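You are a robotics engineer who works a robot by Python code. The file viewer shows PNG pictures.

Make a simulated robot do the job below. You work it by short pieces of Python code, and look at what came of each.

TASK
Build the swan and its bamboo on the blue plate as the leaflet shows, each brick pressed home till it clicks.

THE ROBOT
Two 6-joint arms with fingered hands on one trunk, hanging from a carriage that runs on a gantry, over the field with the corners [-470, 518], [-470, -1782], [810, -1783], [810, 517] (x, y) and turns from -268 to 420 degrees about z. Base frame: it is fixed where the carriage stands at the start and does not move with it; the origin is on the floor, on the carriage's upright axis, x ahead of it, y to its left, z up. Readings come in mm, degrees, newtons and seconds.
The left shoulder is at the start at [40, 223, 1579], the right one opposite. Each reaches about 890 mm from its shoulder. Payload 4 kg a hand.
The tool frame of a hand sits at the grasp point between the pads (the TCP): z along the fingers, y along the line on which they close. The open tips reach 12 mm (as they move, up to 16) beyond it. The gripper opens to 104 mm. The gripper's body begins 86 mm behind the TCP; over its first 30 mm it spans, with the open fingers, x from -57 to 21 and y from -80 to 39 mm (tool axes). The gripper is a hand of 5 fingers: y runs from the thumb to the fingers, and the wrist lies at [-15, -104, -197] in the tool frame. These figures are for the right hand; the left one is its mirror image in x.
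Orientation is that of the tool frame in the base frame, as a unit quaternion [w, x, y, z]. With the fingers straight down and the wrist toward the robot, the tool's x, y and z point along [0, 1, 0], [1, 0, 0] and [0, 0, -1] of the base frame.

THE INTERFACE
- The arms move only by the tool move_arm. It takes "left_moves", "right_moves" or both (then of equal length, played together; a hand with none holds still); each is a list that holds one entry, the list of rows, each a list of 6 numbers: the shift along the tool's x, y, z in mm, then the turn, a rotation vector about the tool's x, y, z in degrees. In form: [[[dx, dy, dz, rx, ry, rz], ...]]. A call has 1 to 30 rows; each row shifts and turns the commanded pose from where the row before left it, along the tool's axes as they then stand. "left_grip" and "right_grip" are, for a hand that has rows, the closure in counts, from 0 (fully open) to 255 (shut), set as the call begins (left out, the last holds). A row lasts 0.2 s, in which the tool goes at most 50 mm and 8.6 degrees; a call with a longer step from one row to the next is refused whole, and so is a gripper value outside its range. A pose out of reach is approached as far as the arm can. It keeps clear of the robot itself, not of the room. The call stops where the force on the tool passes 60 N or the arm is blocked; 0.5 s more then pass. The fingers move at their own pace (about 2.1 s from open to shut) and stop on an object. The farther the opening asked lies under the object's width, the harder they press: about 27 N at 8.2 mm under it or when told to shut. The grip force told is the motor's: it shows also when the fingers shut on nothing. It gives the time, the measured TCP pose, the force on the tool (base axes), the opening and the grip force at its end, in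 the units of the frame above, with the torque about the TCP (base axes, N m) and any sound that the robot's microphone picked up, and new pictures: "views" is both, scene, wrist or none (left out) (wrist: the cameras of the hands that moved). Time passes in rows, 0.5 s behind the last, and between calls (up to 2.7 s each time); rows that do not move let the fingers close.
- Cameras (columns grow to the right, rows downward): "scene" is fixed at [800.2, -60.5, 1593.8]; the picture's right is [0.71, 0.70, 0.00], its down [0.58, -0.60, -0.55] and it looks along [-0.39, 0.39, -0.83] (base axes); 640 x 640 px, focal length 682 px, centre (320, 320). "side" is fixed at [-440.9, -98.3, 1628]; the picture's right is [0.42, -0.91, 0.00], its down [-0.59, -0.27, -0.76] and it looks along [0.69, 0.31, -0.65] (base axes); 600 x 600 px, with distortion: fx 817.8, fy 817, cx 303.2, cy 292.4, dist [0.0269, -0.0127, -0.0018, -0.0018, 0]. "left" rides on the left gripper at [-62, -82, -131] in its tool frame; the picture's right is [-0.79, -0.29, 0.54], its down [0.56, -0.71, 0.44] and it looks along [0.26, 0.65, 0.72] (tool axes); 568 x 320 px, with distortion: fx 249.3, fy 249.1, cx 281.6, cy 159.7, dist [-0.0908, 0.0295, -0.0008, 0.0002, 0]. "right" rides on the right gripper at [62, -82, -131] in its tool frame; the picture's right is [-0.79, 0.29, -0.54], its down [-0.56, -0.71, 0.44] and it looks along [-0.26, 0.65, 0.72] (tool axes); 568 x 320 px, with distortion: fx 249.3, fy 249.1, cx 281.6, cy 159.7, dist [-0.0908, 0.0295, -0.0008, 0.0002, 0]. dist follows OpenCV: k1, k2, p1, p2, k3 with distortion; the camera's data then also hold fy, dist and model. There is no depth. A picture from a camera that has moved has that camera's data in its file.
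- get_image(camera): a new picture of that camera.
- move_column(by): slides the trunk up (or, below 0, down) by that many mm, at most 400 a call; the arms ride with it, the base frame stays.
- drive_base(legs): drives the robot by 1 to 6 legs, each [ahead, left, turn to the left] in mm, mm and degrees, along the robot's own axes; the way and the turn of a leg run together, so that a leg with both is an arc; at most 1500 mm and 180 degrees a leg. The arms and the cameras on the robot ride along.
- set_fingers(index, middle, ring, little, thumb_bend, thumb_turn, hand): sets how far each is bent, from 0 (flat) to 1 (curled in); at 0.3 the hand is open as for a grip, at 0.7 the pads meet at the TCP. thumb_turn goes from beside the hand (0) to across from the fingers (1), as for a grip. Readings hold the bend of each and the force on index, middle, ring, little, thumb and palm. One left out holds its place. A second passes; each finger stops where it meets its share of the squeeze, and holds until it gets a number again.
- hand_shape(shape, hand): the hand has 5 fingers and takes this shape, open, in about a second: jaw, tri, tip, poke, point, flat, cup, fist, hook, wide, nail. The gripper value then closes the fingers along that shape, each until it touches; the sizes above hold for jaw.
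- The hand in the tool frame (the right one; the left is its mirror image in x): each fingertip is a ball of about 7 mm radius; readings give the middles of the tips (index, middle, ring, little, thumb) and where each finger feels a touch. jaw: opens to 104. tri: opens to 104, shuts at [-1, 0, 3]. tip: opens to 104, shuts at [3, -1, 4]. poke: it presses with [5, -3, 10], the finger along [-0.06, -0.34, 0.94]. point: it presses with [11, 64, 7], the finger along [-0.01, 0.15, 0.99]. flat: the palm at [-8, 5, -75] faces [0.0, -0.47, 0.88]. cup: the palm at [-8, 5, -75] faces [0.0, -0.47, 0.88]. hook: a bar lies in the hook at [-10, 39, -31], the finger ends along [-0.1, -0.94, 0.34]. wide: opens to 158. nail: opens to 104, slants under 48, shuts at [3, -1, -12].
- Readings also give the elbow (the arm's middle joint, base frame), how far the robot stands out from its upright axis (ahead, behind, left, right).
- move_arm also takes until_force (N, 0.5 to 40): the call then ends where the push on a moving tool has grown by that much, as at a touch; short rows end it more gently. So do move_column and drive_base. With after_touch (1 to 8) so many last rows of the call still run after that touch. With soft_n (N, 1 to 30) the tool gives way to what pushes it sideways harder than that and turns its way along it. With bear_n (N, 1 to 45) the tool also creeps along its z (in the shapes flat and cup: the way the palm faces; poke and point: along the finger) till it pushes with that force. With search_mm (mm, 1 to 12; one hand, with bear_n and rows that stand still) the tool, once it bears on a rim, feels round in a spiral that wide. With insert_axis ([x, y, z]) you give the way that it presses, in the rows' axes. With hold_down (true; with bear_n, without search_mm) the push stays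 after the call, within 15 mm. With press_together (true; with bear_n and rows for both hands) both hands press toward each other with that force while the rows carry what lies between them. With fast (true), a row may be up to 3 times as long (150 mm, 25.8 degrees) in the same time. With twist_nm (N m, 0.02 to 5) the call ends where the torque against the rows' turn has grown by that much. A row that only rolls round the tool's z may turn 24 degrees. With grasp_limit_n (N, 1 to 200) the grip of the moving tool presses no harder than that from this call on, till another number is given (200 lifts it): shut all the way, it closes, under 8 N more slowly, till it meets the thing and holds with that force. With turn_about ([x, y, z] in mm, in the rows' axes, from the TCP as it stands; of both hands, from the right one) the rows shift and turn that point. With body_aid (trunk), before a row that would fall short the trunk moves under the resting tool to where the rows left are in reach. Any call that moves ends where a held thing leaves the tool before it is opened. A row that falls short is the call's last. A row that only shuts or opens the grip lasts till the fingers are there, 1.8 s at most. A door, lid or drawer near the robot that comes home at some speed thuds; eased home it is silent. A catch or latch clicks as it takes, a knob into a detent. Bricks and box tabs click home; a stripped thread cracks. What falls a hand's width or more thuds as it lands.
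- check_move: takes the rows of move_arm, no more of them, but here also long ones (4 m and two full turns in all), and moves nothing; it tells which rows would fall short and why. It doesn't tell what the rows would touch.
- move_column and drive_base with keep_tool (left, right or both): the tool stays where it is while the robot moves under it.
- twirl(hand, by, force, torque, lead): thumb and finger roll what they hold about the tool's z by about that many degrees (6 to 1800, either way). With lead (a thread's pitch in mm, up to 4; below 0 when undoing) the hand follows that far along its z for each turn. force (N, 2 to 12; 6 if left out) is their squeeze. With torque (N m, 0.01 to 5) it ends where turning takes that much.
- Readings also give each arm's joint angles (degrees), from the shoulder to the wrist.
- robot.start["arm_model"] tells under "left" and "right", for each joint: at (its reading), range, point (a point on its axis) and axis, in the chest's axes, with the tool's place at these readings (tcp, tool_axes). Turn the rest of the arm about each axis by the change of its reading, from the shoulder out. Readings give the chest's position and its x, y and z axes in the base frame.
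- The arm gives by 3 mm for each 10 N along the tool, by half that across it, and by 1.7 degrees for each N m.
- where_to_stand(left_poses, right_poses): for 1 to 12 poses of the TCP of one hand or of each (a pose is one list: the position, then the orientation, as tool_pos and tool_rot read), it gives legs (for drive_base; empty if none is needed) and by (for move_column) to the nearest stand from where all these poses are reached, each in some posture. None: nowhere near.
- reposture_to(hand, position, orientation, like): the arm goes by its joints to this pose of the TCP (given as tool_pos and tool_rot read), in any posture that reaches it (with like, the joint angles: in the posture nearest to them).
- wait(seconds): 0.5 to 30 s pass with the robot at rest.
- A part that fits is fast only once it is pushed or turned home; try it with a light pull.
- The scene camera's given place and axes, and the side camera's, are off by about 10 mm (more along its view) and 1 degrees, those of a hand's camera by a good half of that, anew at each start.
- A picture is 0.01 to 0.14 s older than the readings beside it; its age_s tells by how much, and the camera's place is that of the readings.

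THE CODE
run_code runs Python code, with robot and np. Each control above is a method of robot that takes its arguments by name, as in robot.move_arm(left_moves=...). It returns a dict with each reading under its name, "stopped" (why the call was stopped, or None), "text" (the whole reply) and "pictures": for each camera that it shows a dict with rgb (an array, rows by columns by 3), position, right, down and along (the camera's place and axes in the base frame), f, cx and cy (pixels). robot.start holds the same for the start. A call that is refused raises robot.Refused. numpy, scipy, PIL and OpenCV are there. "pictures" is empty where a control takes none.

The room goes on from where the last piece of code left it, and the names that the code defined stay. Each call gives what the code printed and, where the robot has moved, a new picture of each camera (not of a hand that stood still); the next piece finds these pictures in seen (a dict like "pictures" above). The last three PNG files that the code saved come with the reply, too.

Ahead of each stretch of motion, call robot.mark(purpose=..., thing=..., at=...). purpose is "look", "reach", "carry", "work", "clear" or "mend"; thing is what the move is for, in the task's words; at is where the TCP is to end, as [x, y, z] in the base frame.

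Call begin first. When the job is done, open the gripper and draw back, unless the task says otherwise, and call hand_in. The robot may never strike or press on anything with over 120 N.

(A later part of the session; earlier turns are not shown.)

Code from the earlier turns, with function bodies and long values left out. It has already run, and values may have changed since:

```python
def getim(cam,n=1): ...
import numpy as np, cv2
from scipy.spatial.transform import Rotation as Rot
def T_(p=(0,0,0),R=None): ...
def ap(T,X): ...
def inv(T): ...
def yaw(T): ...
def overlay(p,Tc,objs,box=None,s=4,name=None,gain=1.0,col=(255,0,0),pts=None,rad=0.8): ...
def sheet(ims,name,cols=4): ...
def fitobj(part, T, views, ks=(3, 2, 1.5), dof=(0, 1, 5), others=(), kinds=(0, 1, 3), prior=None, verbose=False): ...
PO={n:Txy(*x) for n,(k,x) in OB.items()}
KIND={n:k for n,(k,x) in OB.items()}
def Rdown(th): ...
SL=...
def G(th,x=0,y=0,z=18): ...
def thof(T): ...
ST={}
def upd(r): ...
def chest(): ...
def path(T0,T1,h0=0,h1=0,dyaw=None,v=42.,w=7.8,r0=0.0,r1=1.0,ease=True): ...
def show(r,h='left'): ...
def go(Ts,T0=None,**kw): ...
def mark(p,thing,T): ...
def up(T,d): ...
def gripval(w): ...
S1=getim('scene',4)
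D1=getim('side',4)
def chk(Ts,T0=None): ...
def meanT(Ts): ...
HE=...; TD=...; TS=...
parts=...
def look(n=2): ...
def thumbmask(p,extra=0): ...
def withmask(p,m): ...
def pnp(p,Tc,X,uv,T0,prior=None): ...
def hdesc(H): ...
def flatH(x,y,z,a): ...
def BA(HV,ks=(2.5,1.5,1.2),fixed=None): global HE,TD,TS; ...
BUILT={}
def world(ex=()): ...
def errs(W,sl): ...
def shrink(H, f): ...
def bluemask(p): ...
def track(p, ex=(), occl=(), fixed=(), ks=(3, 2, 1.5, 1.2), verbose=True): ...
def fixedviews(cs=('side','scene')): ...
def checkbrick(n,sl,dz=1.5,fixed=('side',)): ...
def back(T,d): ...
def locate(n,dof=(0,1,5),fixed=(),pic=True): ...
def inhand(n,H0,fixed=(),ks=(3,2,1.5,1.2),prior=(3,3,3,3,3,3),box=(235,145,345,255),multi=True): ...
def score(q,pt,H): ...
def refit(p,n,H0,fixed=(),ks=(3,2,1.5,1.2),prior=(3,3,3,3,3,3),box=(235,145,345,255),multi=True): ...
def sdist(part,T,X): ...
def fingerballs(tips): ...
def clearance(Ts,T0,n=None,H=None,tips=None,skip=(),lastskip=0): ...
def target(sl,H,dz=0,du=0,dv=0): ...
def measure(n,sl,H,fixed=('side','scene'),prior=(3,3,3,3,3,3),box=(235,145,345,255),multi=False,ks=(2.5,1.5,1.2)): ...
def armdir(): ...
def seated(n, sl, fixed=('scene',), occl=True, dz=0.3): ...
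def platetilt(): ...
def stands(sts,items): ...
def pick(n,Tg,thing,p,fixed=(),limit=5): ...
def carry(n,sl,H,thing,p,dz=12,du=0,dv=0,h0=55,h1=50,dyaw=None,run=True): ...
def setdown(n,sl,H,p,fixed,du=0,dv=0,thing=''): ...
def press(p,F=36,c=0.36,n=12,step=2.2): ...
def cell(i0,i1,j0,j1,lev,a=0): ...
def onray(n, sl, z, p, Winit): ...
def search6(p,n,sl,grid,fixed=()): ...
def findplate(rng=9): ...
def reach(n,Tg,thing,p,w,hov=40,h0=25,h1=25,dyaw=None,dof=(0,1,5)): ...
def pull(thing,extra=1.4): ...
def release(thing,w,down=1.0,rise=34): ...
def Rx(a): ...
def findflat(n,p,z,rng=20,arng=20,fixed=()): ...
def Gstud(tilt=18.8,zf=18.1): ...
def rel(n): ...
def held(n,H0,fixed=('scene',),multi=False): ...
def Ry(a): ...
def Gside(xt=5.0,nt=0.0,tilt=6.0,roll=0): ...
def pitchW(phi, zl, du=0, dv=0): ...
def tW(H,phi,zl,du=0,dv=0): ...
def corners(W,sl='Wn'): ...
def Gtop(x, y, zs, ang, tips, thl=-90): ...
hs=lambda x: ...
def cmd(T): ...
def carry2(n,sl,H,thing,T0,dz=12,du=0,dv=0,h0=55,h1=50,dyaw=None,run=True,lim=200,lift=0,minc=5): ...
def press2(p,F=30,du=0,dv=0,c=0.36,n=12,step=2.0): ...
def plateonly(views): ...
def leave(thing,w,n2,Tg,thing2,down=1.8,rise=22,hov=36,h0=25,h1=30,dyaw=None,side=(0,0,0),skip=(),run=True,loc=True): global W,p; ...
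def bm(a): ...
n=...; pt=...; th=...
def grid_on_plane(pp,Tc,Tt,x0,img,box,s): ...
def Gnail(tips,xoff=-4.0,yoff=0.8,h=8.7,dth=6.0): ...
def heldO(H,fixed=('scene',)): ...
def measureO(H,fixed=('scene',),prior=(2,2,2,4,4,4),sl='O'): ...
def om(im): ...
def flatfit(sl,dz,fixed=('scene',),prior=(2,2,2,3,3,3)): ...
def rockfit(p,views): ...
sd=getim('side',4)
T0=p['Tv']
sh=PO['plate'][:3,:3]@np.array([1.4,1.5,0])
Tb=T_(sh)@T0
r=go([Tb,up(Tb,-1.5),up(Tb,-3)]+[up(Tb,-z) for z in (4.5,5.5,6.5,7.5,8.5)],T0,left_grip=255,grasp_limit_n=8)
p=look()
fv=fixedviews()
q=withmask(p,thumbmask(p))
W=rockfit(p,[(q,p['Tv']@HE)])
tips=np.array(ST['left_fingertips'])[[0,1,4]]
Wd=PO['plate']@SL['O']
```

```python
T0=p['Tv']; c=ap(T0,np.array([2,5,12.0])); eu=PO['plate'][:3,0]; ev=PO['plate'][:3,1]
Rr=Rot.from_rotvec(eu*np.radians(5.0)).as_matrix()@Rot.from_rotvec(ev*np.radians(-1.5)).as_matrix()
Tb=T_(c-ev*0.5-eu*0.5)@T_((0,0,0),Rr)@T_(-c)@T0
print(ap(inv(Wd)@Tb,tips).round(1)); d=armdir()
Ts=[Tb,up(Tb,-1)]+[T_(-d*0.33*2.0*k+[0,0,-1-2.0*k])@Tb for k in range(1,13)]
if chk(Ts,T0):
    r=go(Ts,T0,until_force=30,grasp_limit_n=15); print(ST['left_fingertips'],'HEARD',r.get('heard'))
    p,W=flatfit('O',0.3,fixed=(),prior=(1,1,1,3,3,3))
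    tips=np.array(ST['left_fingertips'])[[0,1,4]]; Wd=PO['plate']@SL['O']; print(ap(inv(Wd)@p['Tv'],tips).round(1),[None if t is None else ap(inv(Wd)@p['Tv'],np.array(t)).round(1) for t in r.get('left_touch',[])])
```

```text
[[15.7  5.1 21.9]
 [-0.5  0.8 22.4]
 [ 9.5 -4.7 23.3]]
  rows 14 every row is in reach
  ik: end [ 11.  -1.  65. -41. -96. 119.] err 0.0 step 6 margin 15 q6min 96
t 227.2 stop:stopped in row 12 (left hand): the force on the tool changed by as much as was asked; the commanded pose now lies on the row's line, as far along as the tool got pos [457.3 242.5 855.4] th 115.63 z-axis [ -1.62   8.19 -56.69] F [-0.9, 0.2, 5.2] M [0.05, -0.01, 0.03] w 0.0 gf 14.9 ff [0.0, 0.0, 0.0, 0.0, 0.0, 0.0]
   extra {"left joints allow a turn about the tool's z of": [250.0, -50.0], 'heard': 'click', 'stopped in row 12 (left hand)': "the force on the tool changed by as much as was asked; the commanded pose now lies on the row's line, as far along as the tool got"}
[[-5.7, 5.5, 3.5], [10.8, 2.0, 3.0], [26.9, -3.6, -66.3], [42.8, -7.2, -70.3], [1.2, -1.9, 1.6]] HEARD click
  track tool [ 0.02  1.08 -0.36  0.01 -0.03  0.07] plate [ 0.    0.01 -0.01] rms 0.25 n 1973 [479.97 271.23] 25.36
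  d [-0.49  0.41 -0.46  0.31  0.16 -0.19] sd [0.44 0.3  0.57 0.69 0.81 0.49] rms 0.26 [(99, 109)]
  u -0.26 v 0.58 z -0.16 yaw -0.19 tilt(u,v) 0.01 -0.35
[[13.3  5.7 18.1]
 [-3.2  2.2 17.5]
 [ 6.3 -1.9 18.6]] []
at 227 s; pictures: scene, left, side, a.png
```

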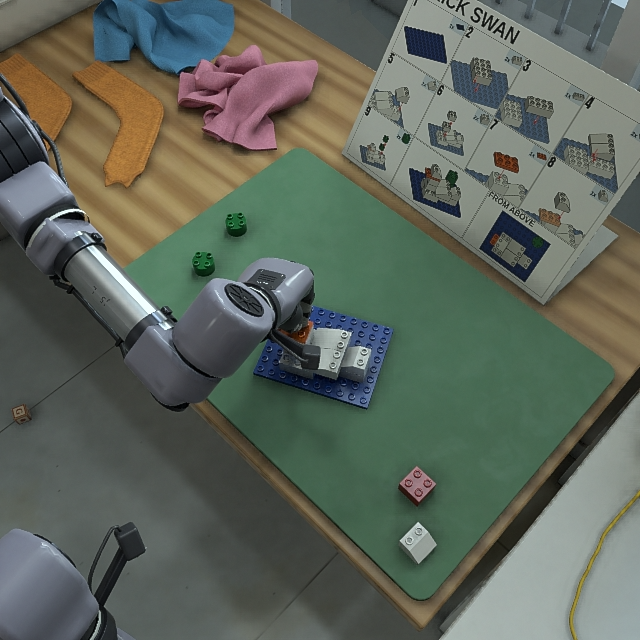

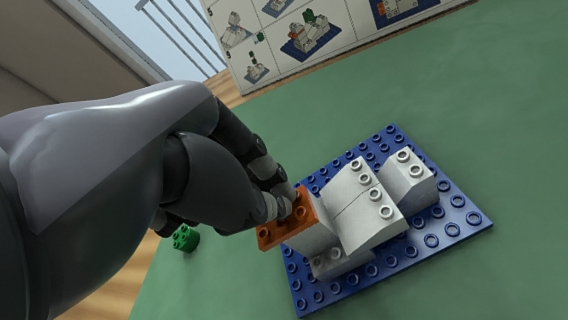

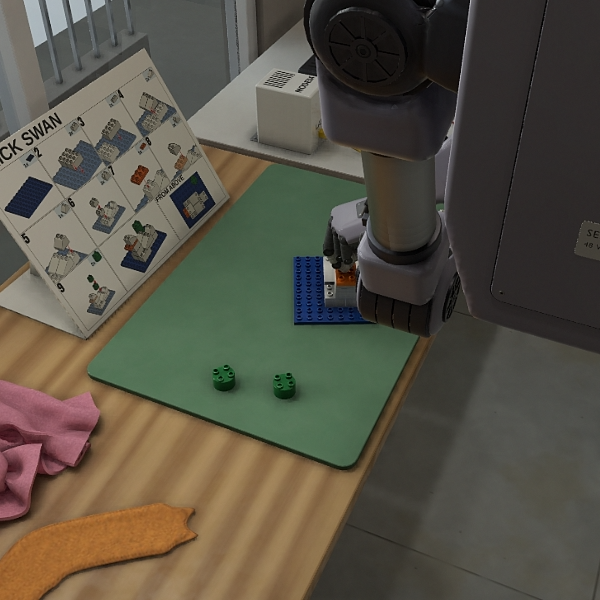

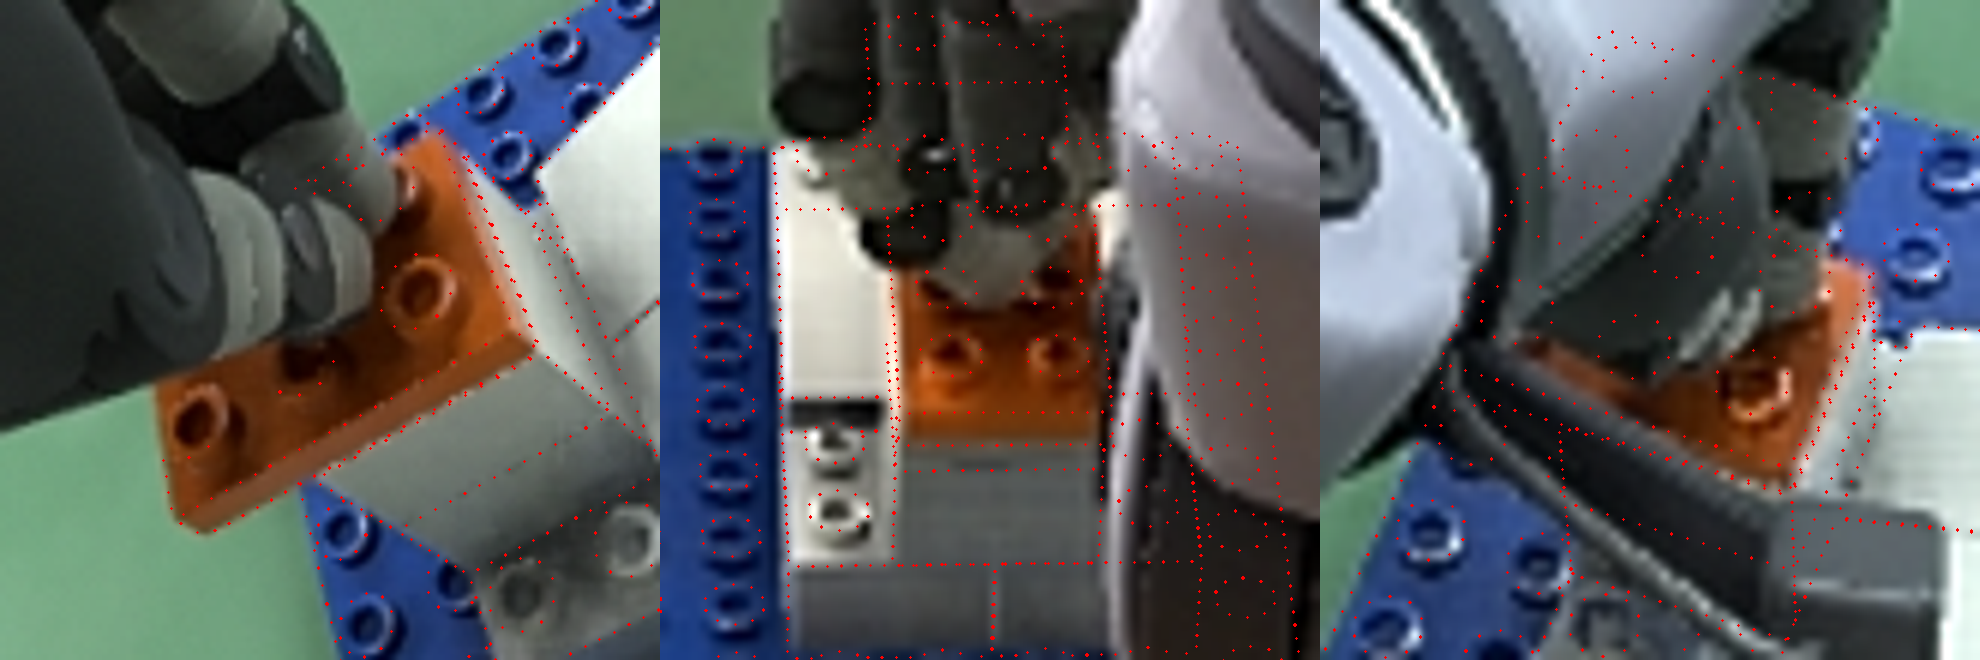

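```python
BUILT['O']='or'; P=PO['plate']
print({k:ST[k] for k in ST if k.startswith('right') and ('pos' in k or 'elbow' in k)},ST['stands out'] if 'stands out' in ST else '')
items=[('s22a',PO['s22a']@G(-90,z=14)),('s22aUp',up(PO['s22a']@G(-90),60)),('H',P@SL['H']@G(-90,z=5)),('Hup',up(P@SL['H']@G(-90),35)),('g1_128',up(PO['g1']@G(90),35)),('g1_38',up(PO['g1']@G(0),35)),('g2_144',up(PO['g2']@G(90),35)),('g2_54',up(PO['g2']@G(0),35)),('G115',P@SL['G1']@G(90,z=5)),('G2up',up(P@SL['G2']@G(90),60)),('G25',P@SL['G1']@G(0))]
stands([(170,-215,1411,-8),(180,-230,1411,-8),(190,-220,1411,-5),(190,-260,1411,-5),(200,-220,1411,0),(200,-250,1411,-3),(190,-220,1441,-8),(210,-220,1441,-5),(160,-250,1411,-12)],items)
```

```text
{'right_tool_pos': [669.4, -134.0, 842.5], 'right_elbow': [295.6, -279.2, 1153.8]} [699.0, 94.0, 427.0, 292.0]
['s22a', 's22aUp', 'H', 'Hup', 'g1_128', 'g1_38', 'g2_144', 'g2_54', 'G115', 'G2up', 'G25']
(170, -215, 1411, -8) 10(q2 6,q6 -63) 30(q2 7,q6 -79) 13(q2 22,q6 -101) 5(q2 26,q6 -109) 14(q2 24,q6 -89) -13(q2 34,q6 -29) 1(q2 44,q6 -80) -20(q2 42,q6 -32) 32(q2 27,q6 -82) 16(q2 37,q6 -98) 10(q2 40,q6 -20)
(180, -230, 1411, -8) 15(q2 7,q6 -64) 31(q2 8,q6 -79) 14(q2 24,q6 -100) 7(q2 30,q6 -107) 12(q2 27,q6 -87) -18(q2 37,q6 -29) 0(q2 47,q6 -76) -23(q2 44,q6 -31) 33(q2 28,q6 -81) 18(q2 40,q6 -96) 7(q2 41,q6 -17)
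(190, -220, 1411, -5) 15(q2 4,q6 -65) 28(q2 5,q6 -79) 14(q2 20,q6 -100) 6(q2 24,q6 -108) 14(q2 23,q6 -88) -14(q2 36,q6 -27) 4(q2 44,q6 -80) -19(q2 43,q6 -30) 32(q2 25,q6 -82) 16(q2 34,q6 -98) 11(q2 39,q6 -21)
(190, -260, 1411, -5) 11(q2 8,q6 -61) 32(q2 9,q6 -76) 17(q2 26,q6 -97) 9(q2 32,q6 -105) 12(q2 32,q6 -84) -17(q2 43,q6 -27) 4(q2 49,q6 -74) -20(q2 49,q6 -27) 37(q2 29,q6 -77) 21(q2 39,q6 -93) 7(q2 42,q6 -17)
(200, -220, 1411, 0) 8(q2 0,q6 -62) 23(q2 0,q6 -76) 15(q2 15,q6 -99) 7(q2 17,q6 -107) 19(q2 21,q6 -89) -7(q2 37,q6 -25) 10(q2 41,q6 -85) -11(q2 44,q6 -29) 33(q2 21,q6 -81) 16(q2 28,q6 -98) 15(q2 36,q6 -25)
(200, -250, 1411, -3) 14(q2 5,q6 -62) 29(q2 6,q6 -77) 16(q2 23,q6 -98) 8(q2 28,q6 -106) 14(q2 29,q6 -85) -15(q2 42,q6 -26) 6(q2 47,q6 -77) -18(q2 48,q6 -27) 35(q2 27,q6 -79) 20(q2 36,q6 -94) 9(q2 41,q6 -19)
(190, -220, 1441, -8) 2(q2 6,q6 -57) 30(q2 7,q6 -75) 19(q2 20,q6 -95) 11(q2 25,q6 -103) 15(q2 21,q6 -83) -5(q2 31,q6 -24) 6(q2 38,q6 -77) -6(q2 36,q6 -26) 38(q2 25,q6 -76) 22(q2 35,q6 -92) 5(q2 36,q6 -15)
(210, -220, 1441, -5) 9(q2 4,q6 -60) 27(q2 4,q6 -75) 20(q2 18,q6 -94) 12(q2 22,q6 -102) 15(q2 20,q6 -82) -4(q2 32,q6 -23) 8(q2 37,q6 -78) -5(q2 37,q6 -25) 38(q2 24,q6 -76) 21(q2 32,q6 -93) 6(q2 35,q6 -16)
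(160, -250, 1411, -12) 10(q2 12,q6 -61) 36(q2 14,q6 -78) 16(q2 32,q6 -98) 10(q2 40,q6 -104) 9(q2 33,q6 -84) -22(q2 40,q6 -30) -2(q2 50,q6 -71) -28(q2 46,q6 -30) 36(q2 33,q6 -78) 23(q2 46,q6 -91) 2(q2 44,q6 -12)
at 227 s; pictures: none, as the robot has not moved
```

```python
n='s22a'; pt=parts[KIND[n]]; thp=th; th='head (small white slope brick)'
T0=cmd(p['Tv']); T1=T_(p['Tv'][:3,3]+[6,0,27],Rdown(108))
Ts=[up(T0,6),up(T0,14)]+path(up(T0,14),T1,4,0,v=8,w=4)
if chk(Ts,T0):
    mark('clear',thp,T1); go(Ts[:2],T0); go(Ts[2:],Ts[1],left_grip=gripval(46),grasp_limit_n=200)
    GH=G(-90,1.8,0,15.0)@T_((0.5,0.7,0)); print(ap(GH,np.array([[-7,20.7,4],[10,20.7,4],[0,-22,3]])).round(1))
    mark('reach',th,PO[n]@GH)
    r=upd(robot.drive_base(legs=[[158,-76,-1.8]])); show(r); print(chest()[:3,3],yaw(chest()),ST['left_joint angles'])
```

```text
rows 6 every row is in reach
  ik: end [   9.    2.   80.  -34. -100.  105.] err 0.0 step 4 margin 14 q6min 99
t 228.1 stop:None pos [458.  241.6 867. ] th 115.32 z-axis [ -2.01   7.4  -56.78] F [0.0, -0.3, 0.3] M [-0.01, -0.01, 0.01] w 0.0 gf 14.7 ff [0.1, 0.0, 0.0, 0.1, 0.0, 0.1]
   extra {"left joints allow a turn about the tool's z of": [240.0, -30.0]}
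t 229.3 stop:None pos [465.5 242.4 883.5] th 107.84 z-axis [ -0.55  -0.9  -57.29] F [0.4, 0.4, -0.3] M [-0.03, -0.01, -0.02] w 46.2 gf 0.0 ff [0.0, 0.0, 0.0, 0.0, 0.0, 0.1]
   extra {"left joints allow a turn about the tool's z of": [230.0, -30.0]}
[[ -4.7 -21.4  11. ]
 [ 12.3 -21.4  11. ]
 [  2.3  21.3  12. ]]
t 231.1 stop:None pos [634.6 150.4 883.9] th 105.99 z-axis [ -0.47  -0.76 -57.29] F [0.3, 0.5, 0.0] M [0.01, 0.04, -0.02] w 46.0 gf 0.1 ff [0.1, 0.0, 0.0, 0.0, 0.0, 0.0]
[ 201.9 -226.9 1411.6] -2.097556897858355 [9.8, 2.3, 0.0, 80.0, -32.7, -100.9, 104.2]
at 231 s; pictures: scene, right, left, side
```

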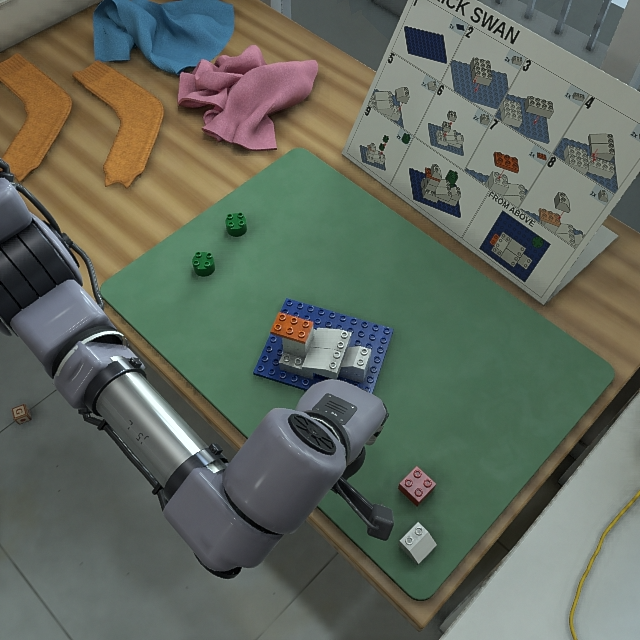

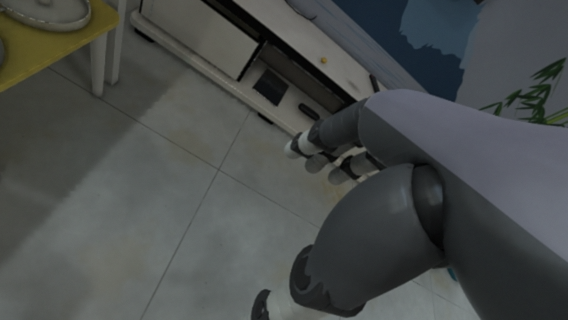

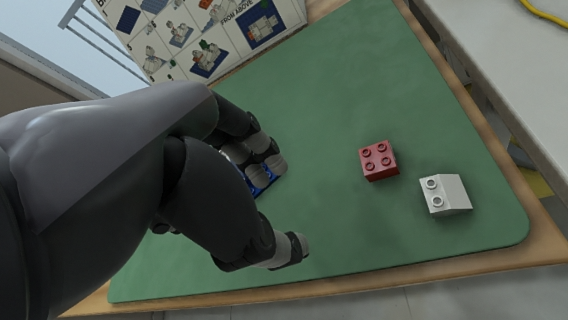

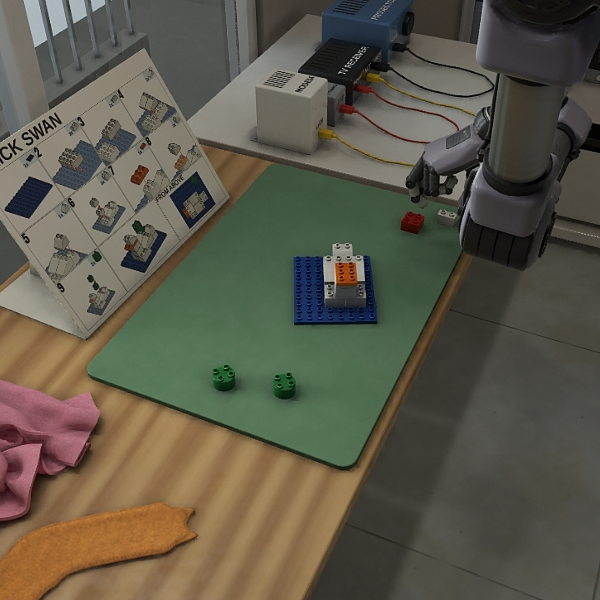

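```python
plateonly(fixedviews(('side',))+[])
p,W=locate(n,dof=(0,1,5),fixed=[(S1,TS),(D1,TD)]); print(W[:3,3],yaw(W),PO[n][:3,3],yaw(PO[n])); PO[n]=W
Tg=PO[n]@GH; T0=p['Tv']; Ts=path(T0,back(Tg,32),0,22); clearance(Ts+[Tg],T0,tips=[[-8,30,4],[10,30,4],0,0,[0,-30,3]])
if chk(Ts+[Tg],T0):
    mark('reach',th,Tg); go(Ts,T0); print(ST['left_fingertips'])
    p,W=locate(n,dof=(0,1,5),fixed=[(S1,TS),(D1,TD)]); print(W[:3,3],yaw(W))
```

```text
d [0.14 0.07 0.08] sd [0.13 0.1  0.09] rms 0.17 [(674, 680)]
  plate [480.11 271.3  770.45] 25.436395706787003
  cam d [ 1.16 -0.11  0.51 -0.01 -0.03  0.2 ] sd [0.16 0.24 0.41 0.06 0.08 0.11] rms 0.28 n 247
  d [ 0.   -0.08  0.06] sd [0.06 0.07 0.28] rms 0.19 [(114, 116), (127, 132), (94, 106)]
  in tool: pos [-103.22  -17.53  112.51] tilt(x,y) [-0.67  0.64] yaw 18.66
[738.47 159.77 770.45] 177.53858756307716 [738.47 159.85 770.45] 177.48024117201695
  clearance (fingers, load): {'red': (11.0, 1000.0), 's22a': (6.4, 1000.0)}
  rows 5 every row is in reach
  ik: end [ 29.   3.  31. -39. -65. 107.] err 0.0 step 13 margin 18 q6min 65
t 232.3 stop:None pos [736.6 161.1 818.6] th 87.48 z-axis [ -0.    -0.11 -57.3 ] F [0.0, 0.1, -0.4] M [-0.02, 0.03, 0.0] w 46.0 gf 0.0 ff [0.0, 0.1, 0.0, 0.1, 0.0, 0.1]
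   extra {"left joints allow a turn about the tool's z of": [150.0, -30.0]}
[[-8.1, 30.0, 4.6], [10.3, 30.0, 3.7], [26.1, -7.5, -54.9], [42.9, -8.4, -62.1], [-0.1, -30.7, 3.5]]
  cam d [ 1.15 -0.68  0.23  0.01  0.01  0.02] sd [0.13 0.19 0.3  0.06 0.05 0.04] rms 0.22 n 398
  d [ 0.01 -0.01 -0.02] sd [0.07 0.08 0.31] rms 0.17 [(84, 106), (127, 132), (94, 106)]
  in tool: pos [-1.13 -1.04 48.47] tilt(x,y) [-0.12  0.11] yaw -0.06
[738.49 159.77 770.45] 177.51608003947686
at 232 s; pictures: scene, left, side, a.png
```

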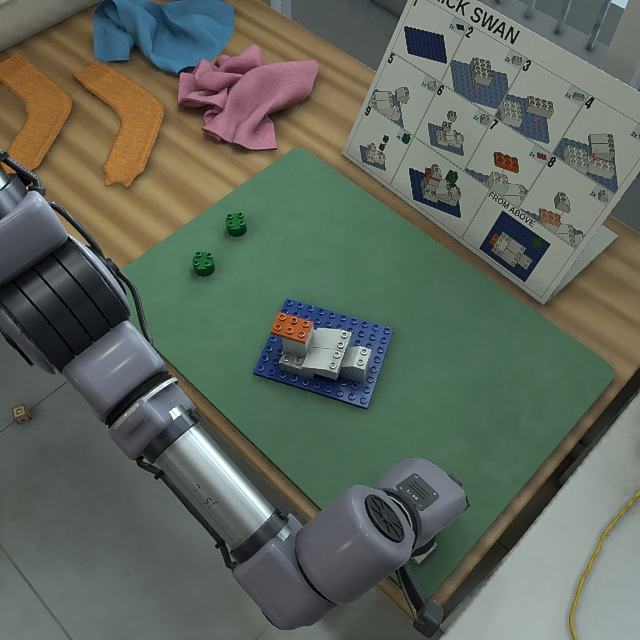

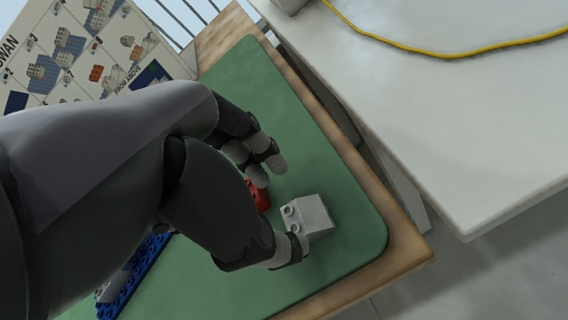

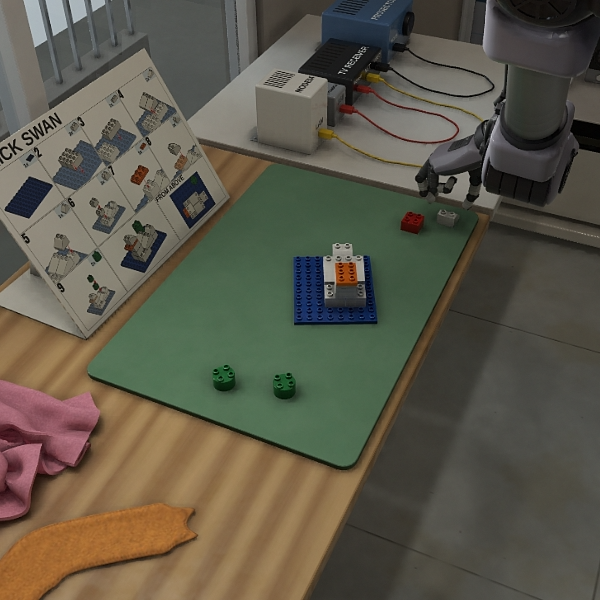

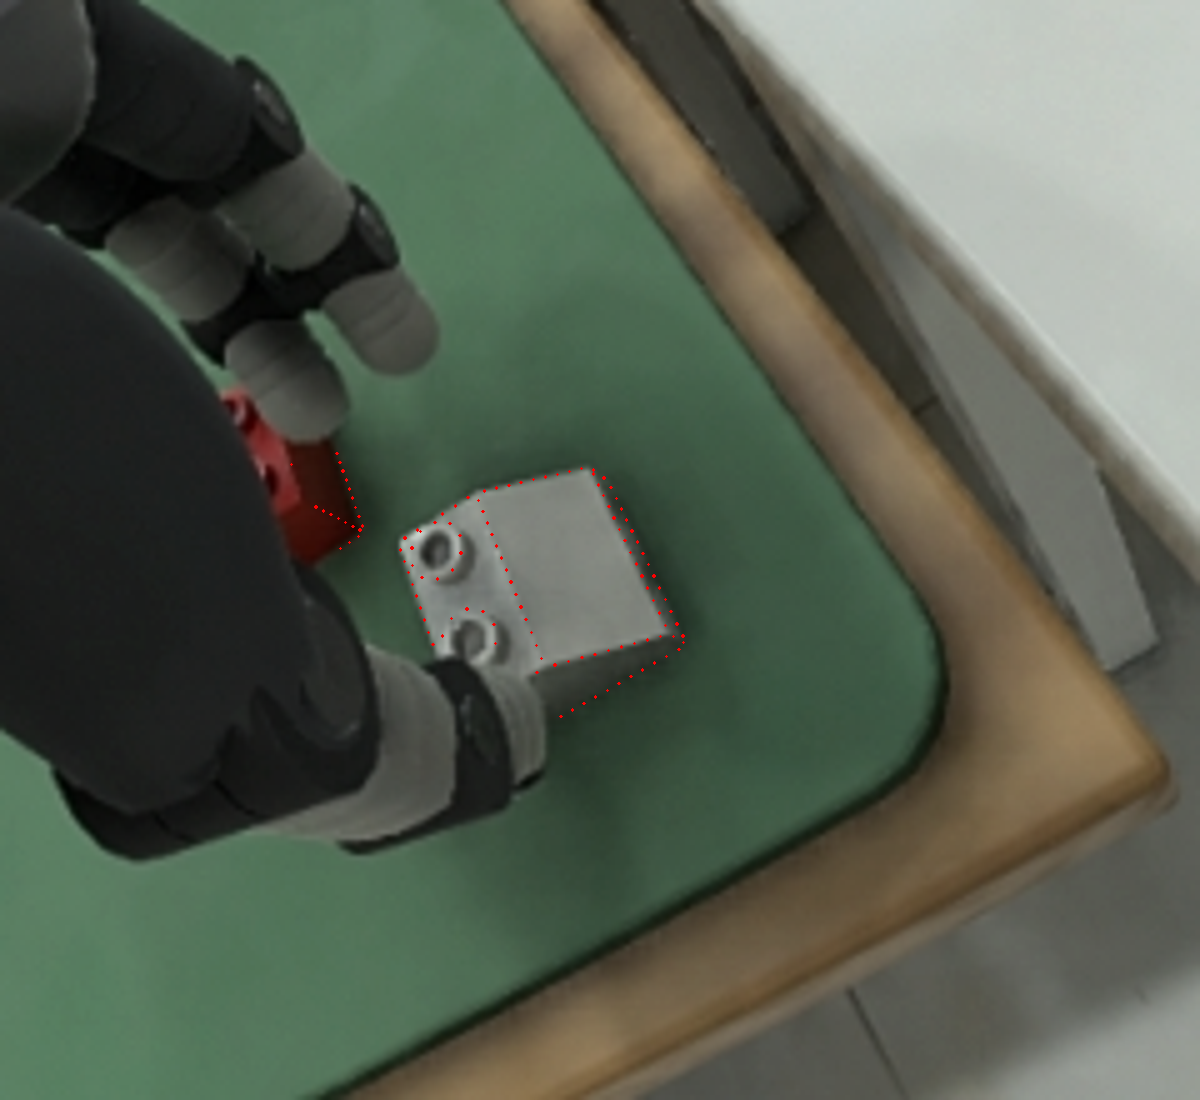

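```python
PO[n]=W; GH=G(-90,1.8,0,15.6)@T_((0.5,0.7,0)); Tg=PO[n]@GH
p,H=pick(n,Tg,th,p)
print(ap(inv(H),np.array(ST['left_fingertips'])[[0,1,4]]).round(1))
```

```text
t 233.8 stop:None pos [733.2 161.2 785.9] th 87.48 z-axis [  0.11  -0.12 -57.3 ] F [0.5, -0.3, 0.3] M [0.06, 0.01, 0.0] w 46.0 gf 0.0 ff [0.0, 0.1, 0.0, 0.0, 0.1, 0.0]
   extra {"left joints allow a turn about the tool's z of": [140.0, -10.0]}
t 235.1 stop:None pos [733.3 161.2 786. ] th 87.48 z-axis [  0.11  -0.12 -57.3 ] F [0.5, 0.9, -0.5] M [0.0, -0.03, 0.01] w 29.4 gf 4.9 ff [1.2, 2.3, 0.0, 0.0, 3.5, 0.1]
   extra {'left_mean force': [-0.16, 0.17, 0.16], 'left_touch': [[-8.1, 15.8, 4.2], [10.6, 16.4, 4.3], None, None, [0.2, -16.3, 3.0]], 'right_mean force': [-0.09, 0.17, -0.38], "left joints allow a turn about the tool's z of": [140.0, -10.0]}
[[-6.7, 21.8, 3.3], [9.5, 21.0, 4.1], [25.8, -6.7, -56.3], [42.9, -8.4, -62.1], [0.1, -21.7, 3.1]]
  cam d [ 0.05 -0.19 -0.51 -0.   -0.03  0.01] sd [0.42 0.46 0.47 0.06 0.08 0.06] rms 0.23 n 33
  before grip pos [-5.5  -0.85 14.89] tilt(x,y) [0.   0.11] yaw -0.08
  scores [0.58, 0.57, 0.57, 0.34]
  d [-0.12  0.12 -0.21 -0.02  0.22  0.07] sd [0.28 0.65 0.78 0.72 0.83 0.46] rms 0.20 [(84, 96)]
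  pos [-3.4   0.15 15.5 ] tilt(x,y) [ 1.01 -0.53] yaw -1.49
[[ -3.6 -21.4  12.5]
 [ 12.6 -21.1  11.4]
 [  4.3  21.9  12.1]]
at 235 s; pictures: scene, left, side, a.png
```

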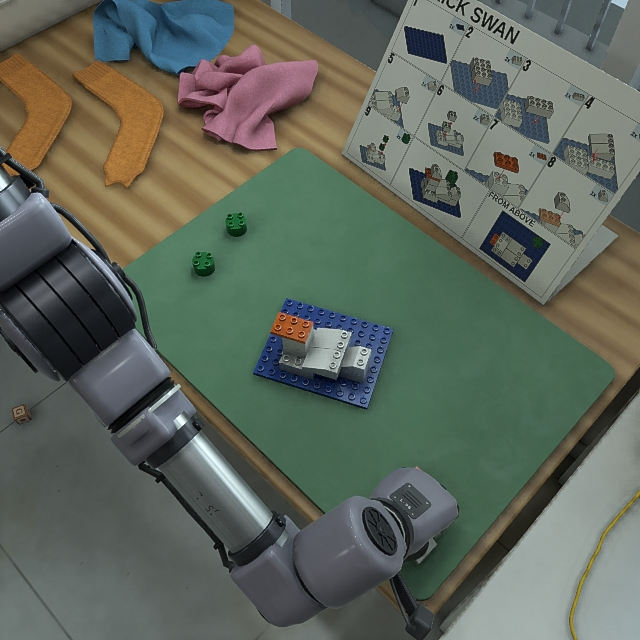

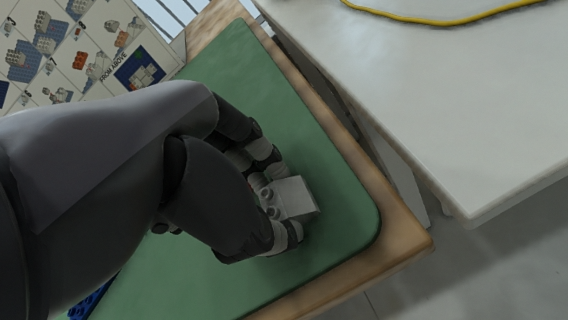

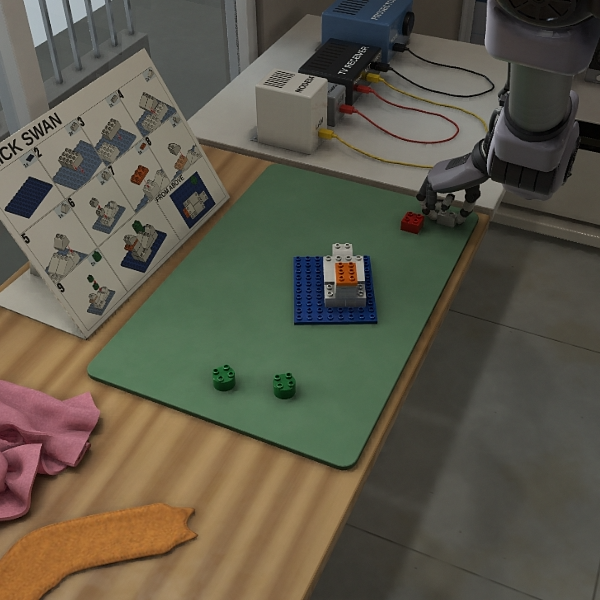

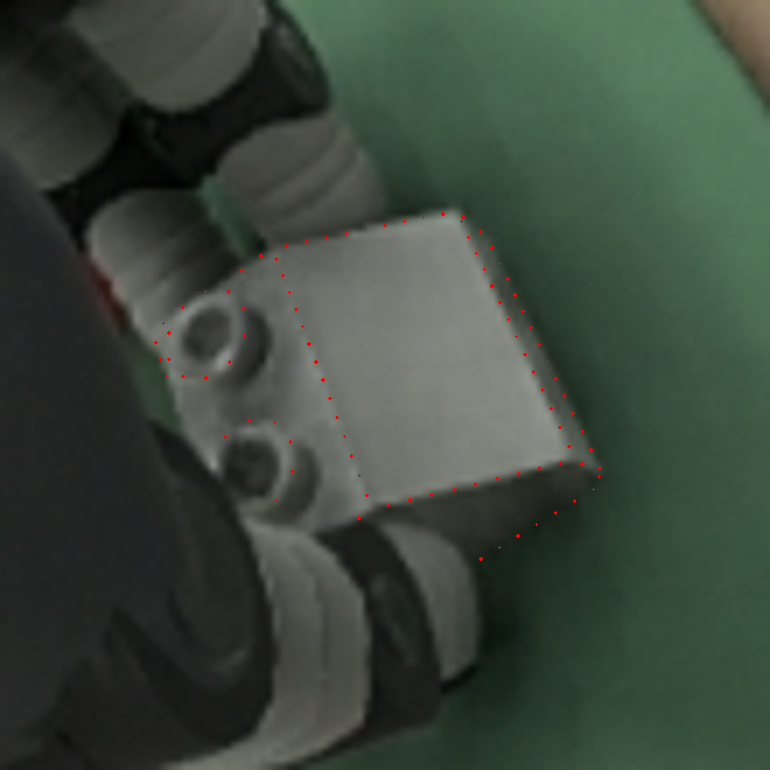

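```python
H=shrink(H,0.7)
carry2(n,'H',H,th,p['Tv'],dz=15,h0=85,h1=32,lift=10,run=False)
Tt=target('H',H,15); T1=up(p['Tv'],10); print(np.array([np.r_[T[:3,3],thof(T)] for T in path(T1,Tt,85,32,r0=.08,r1=.92)]).round(1))
```

```text
clearance (fingers, load): {'red': (12.9, 19.4), 'or': (16.7, 11.0)}
  rows 10 every row is in reach
  ik: end [ -21.   20.  105.  -14. -102.  120.] err 0.0 step 15 margin 11 q6min 68
[[727.8 162.4 814.8  87.4]
 [699.2 170.7 842.1  89.3]
 [663.6 181.  859.   92.9]
 [625.9 191.9 870.4  97.1]
 [587.5 203.  878.3 101.4]
 [548.5 214.3 883.3 105.8]
 [509.4 225.6 885.1 110. ]
 [470.4 236.9 881.7 113.5]
 [454.8 241.4 871.3 113.9]]
at 235 s; pictures: scene, side
```

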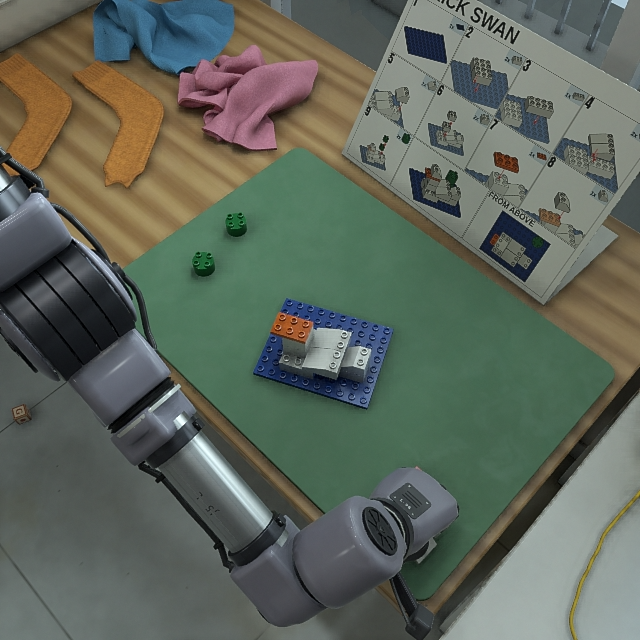

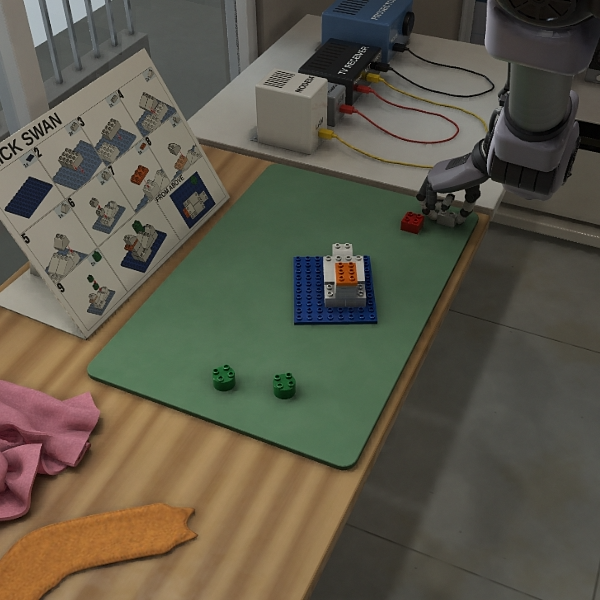

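```python
if carry2(n,'H',H,th,p['Tv'],dz=15,h0=85,h1=32,lift=10):
    p,Hn,W=measure(n,'H',H,fixed=('side','scene'))
```

```text
clearance (fingers, load): {'red': (12.9, 19.4), 'or': (16.7, 11.0)}
  rows 10 every row is in reach
  ik: end [ -21.   20.  105.  -14. -102.  120.] err 0.0 step 15 margin 11 q6min 68
t 237.7 stop:None pos [456.7 242.5 870.8] th 113.77 z-axis [  0.71   1.09 -57.29] F [-0.6, -0.2, -0.2] M [-0.01, 0.04, 0.0] w 24.0 gf 26.6 ff [12.7, 13.9, 0.0, 0.1, 26.6, 0.1]
   extra {'left_touch': [[-7.6, 16.6, 2.9], [10.4, 14.9, 3.5], None, None, [0.3, -15.6, 3.3]], "left joints allow a turn about the tool's z of": [120.0, -20.0]}
[[-7.1, 20.9, 4.3], [10.2, 20.6, 3.8], [26.5, -4.5, -65.0], [43.7, -6.9, -69.3], [-0.5, -18.4, 3.2]]
  track tool [ 0.5   0.26 -0.04  0.01 -0.02  0.02] plate [-0.15 -0.09 -0.04] rms 0.26 n 1866 [479.95 271.21] 25.39
  d [ 0.79 -0.51  1.54 -1.27 -2.3   0.31] sd [0.28 0.24 0.38 0.6  0.67 0.39] rms 0.42 [(86, 89), (22, 83), (78, 131)]
  u -2.42 v 1.39 z 15.91 yaw 0.12 tilt(u,v) 1.87 -1.90 | pos [-4.02 -0.58 13.97] tilt(x,y) [-0.9  -2.45] yaw -1.86
at 238 s; pictures: scene, left, side, a.png
```

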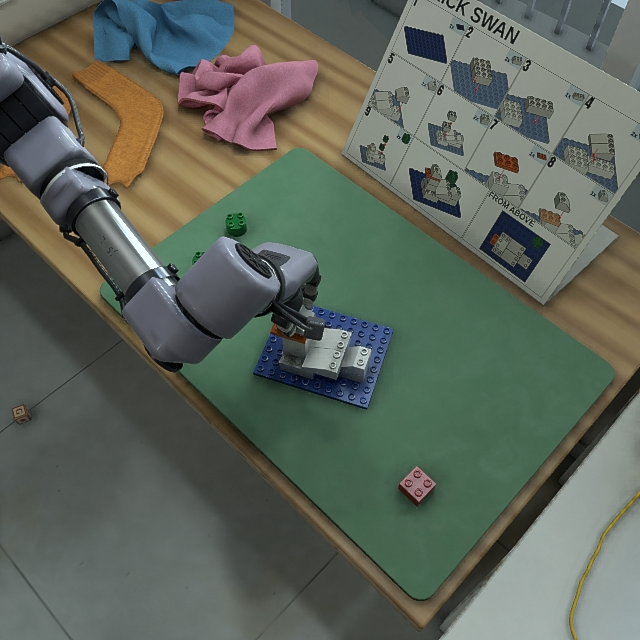

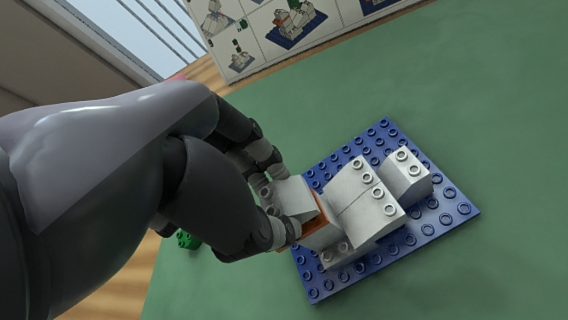

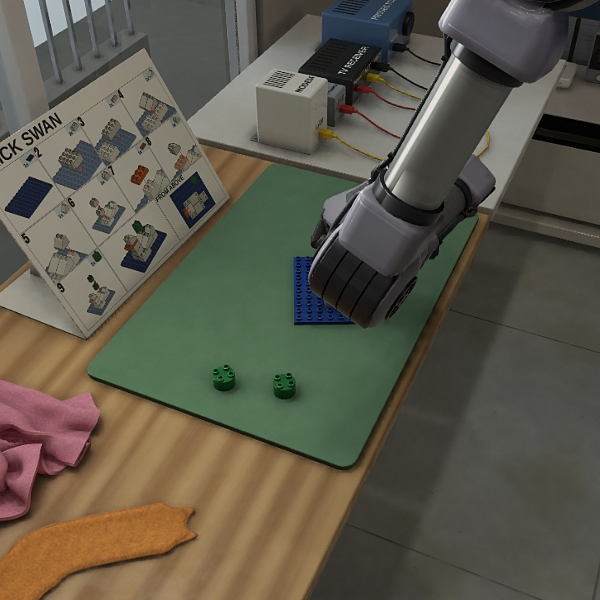

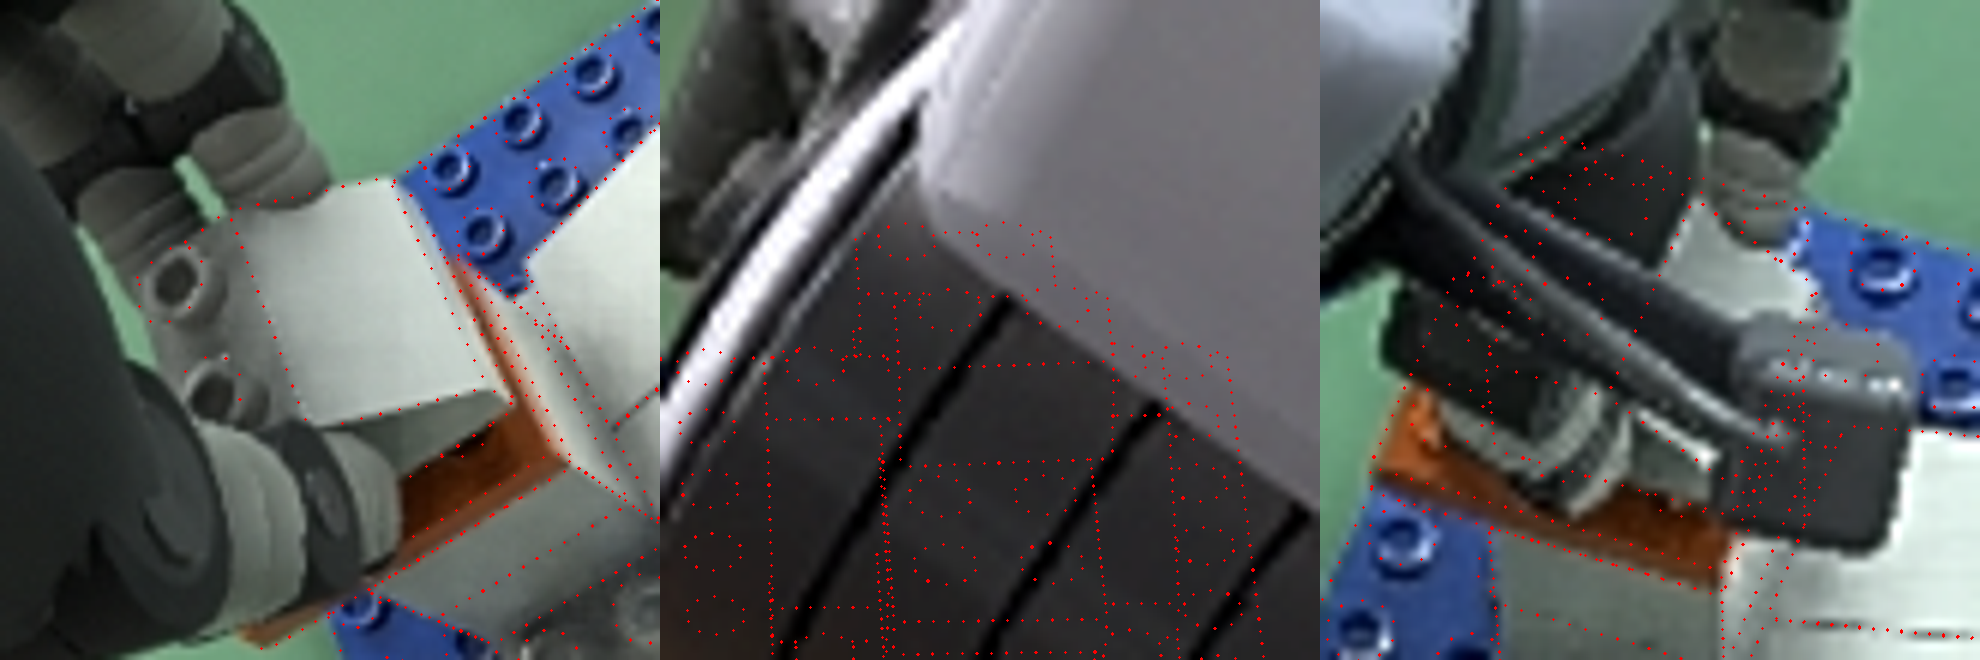

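```python
p,Hn,W=measure(n,'H',H,fixed=(),prior=(1.2,1.2,0.7,2,2,2)); H=shrink(Hn,0.7)
go(path(p['Tv'],target('H',H,7.5),v=3.5,ease=False),p['Tv'])
p,Hn,W=measure(n,'H',H,fixed=(),prior=(1,1,0.6,2,2,2)); H=shrink(meanT([H,Hn]),0.8); print(errs(p['Tv']@H,'H'))
mark('work',th,target('H',H))
go([target('H',H,z) for z in (6.5,5.5,4.7,3.9,3,2,1,0,-1,-2)],p['Tv'],until_force=5)
p,Hn,W=measure(n,'H',H,fixed=(),prior=(1,1,0.6,2,2,2)); print(errs(p['Tv']@H,'H'))
```

```text
track tool [ 0.49  0.26 -0.04  0.01 -0.03  0.02] plate [ 0.  0. -0.] rms 0.26 n 1869 [479.95 271.21] 25.39
  d [-0.11  0.4   0.09 -0.36 -2.   -0.28] sd [0.28 0.27 0.39 0.63 0.78 0.47] rms 0.30 [(86, 89)]
  u -2.00 v 0.17 z 14.47 yaw -0.49 tilt(u,v) 1.98 -0.97 | pos [-3.54  0.6  15.42] tilt(x,y) [-0.98 -1.51] yaw -1.25
t 238.7 stop:None pos [454.1 240.2 863.7] th 114.59 z-axis [ -1.18   0.56 -57.29] F [0.0, 0.1, -1.0] M [-0.02, -0.01, -0.01] w 23.7 gf 27.1 ff [12.9, 12.5, 0.0, 0.1, 25.6, 0.0]
   extra {'left_touch': [[-7.8, 17.5, 3.9], [10.2, 15.8, 3.7], None, None, [-0.8, -15.4, 2.6]], "left joints allow a turn about the tool's z of": [130.0, -20.0]}
  track tool [-0.01  0.8   0.36  0.06 -0.02  0.06] plate [ 0.02  0.   -0.02] rms 0.25 n 1903 [479.98 271.21] 25.38
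  d [ 0.63  0.26 -0.07 -0.1  -0.36  1.47] sd [0.28 0.25 0.35 0.59 0.62 0.45] rms 0.22 [(79, 90)]
  u 0.96 v -0.26 z 7.16 yaw 1.85 tilt(u,v) 0.08 -0.29 | pos [-4.15  0.69 15.48] tilt(x,y) [-0.98 -1.3 ] yaw -2.72
u 1.33 v -0.34 z 7.20 yaw 1.12 tilt(u,v) -0.23 0.07
t 240.8 stop:stopped in row 8 (left hand): the force on the tool changed by as much as was asked; the commanded pose now lies on the row's line, as far along as the tool got pos [455.4 241.5 860.9] th 113.54 z-axis [ -0.86   0.76 -57.29] F [0.5, 0.9, 0.2] M [-0.03, 0.03, -0.01] w 23.4 gf 27.0 ff [12.4, 13.6, 0.0, 0.0, 26.2, 0.0]
   extra {'left_touch': [[-6.7, 16.7, 3.1], [10.1, 15.5, 3.5], None, None, [0.1, -15.5, 3.0]], "left joints allow a turn about the tool's z of": [130.0, -20.0], 'stopped in row 8 (left hand)': "the force on the tool changed by as much as was asked; the commanded pose now lies on the row's line, as far along as the tool got"}
  track tool [ 0.87  0.57 -0.47  0.01  0.    0.02] plate [-0.04 -0.    0.01] rms 0.26 n 1916 [479.94 271.21] 25.39
  d [ 0.13 -0.11 -0.17 -0.54 -0.53  0.18] sd [0.28 0.26 0.38 0.6  0.66 0.43] rms 0.28 [(86, 96)]
  u -0.91 v -0.17 z 3.71 yaw 0.18 tilt(u,v) 0.40 -0.53 | pos [-3.85  0.61 15.62] tilt(x,y) [-0.94 -1.65] yaw -2.16
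u -0.84 v -0.32 z 3.88 yaw -0.01 tilt(u,v) 0.15 0.18
at 241 s; pictures: scene, left, side, a.png
```

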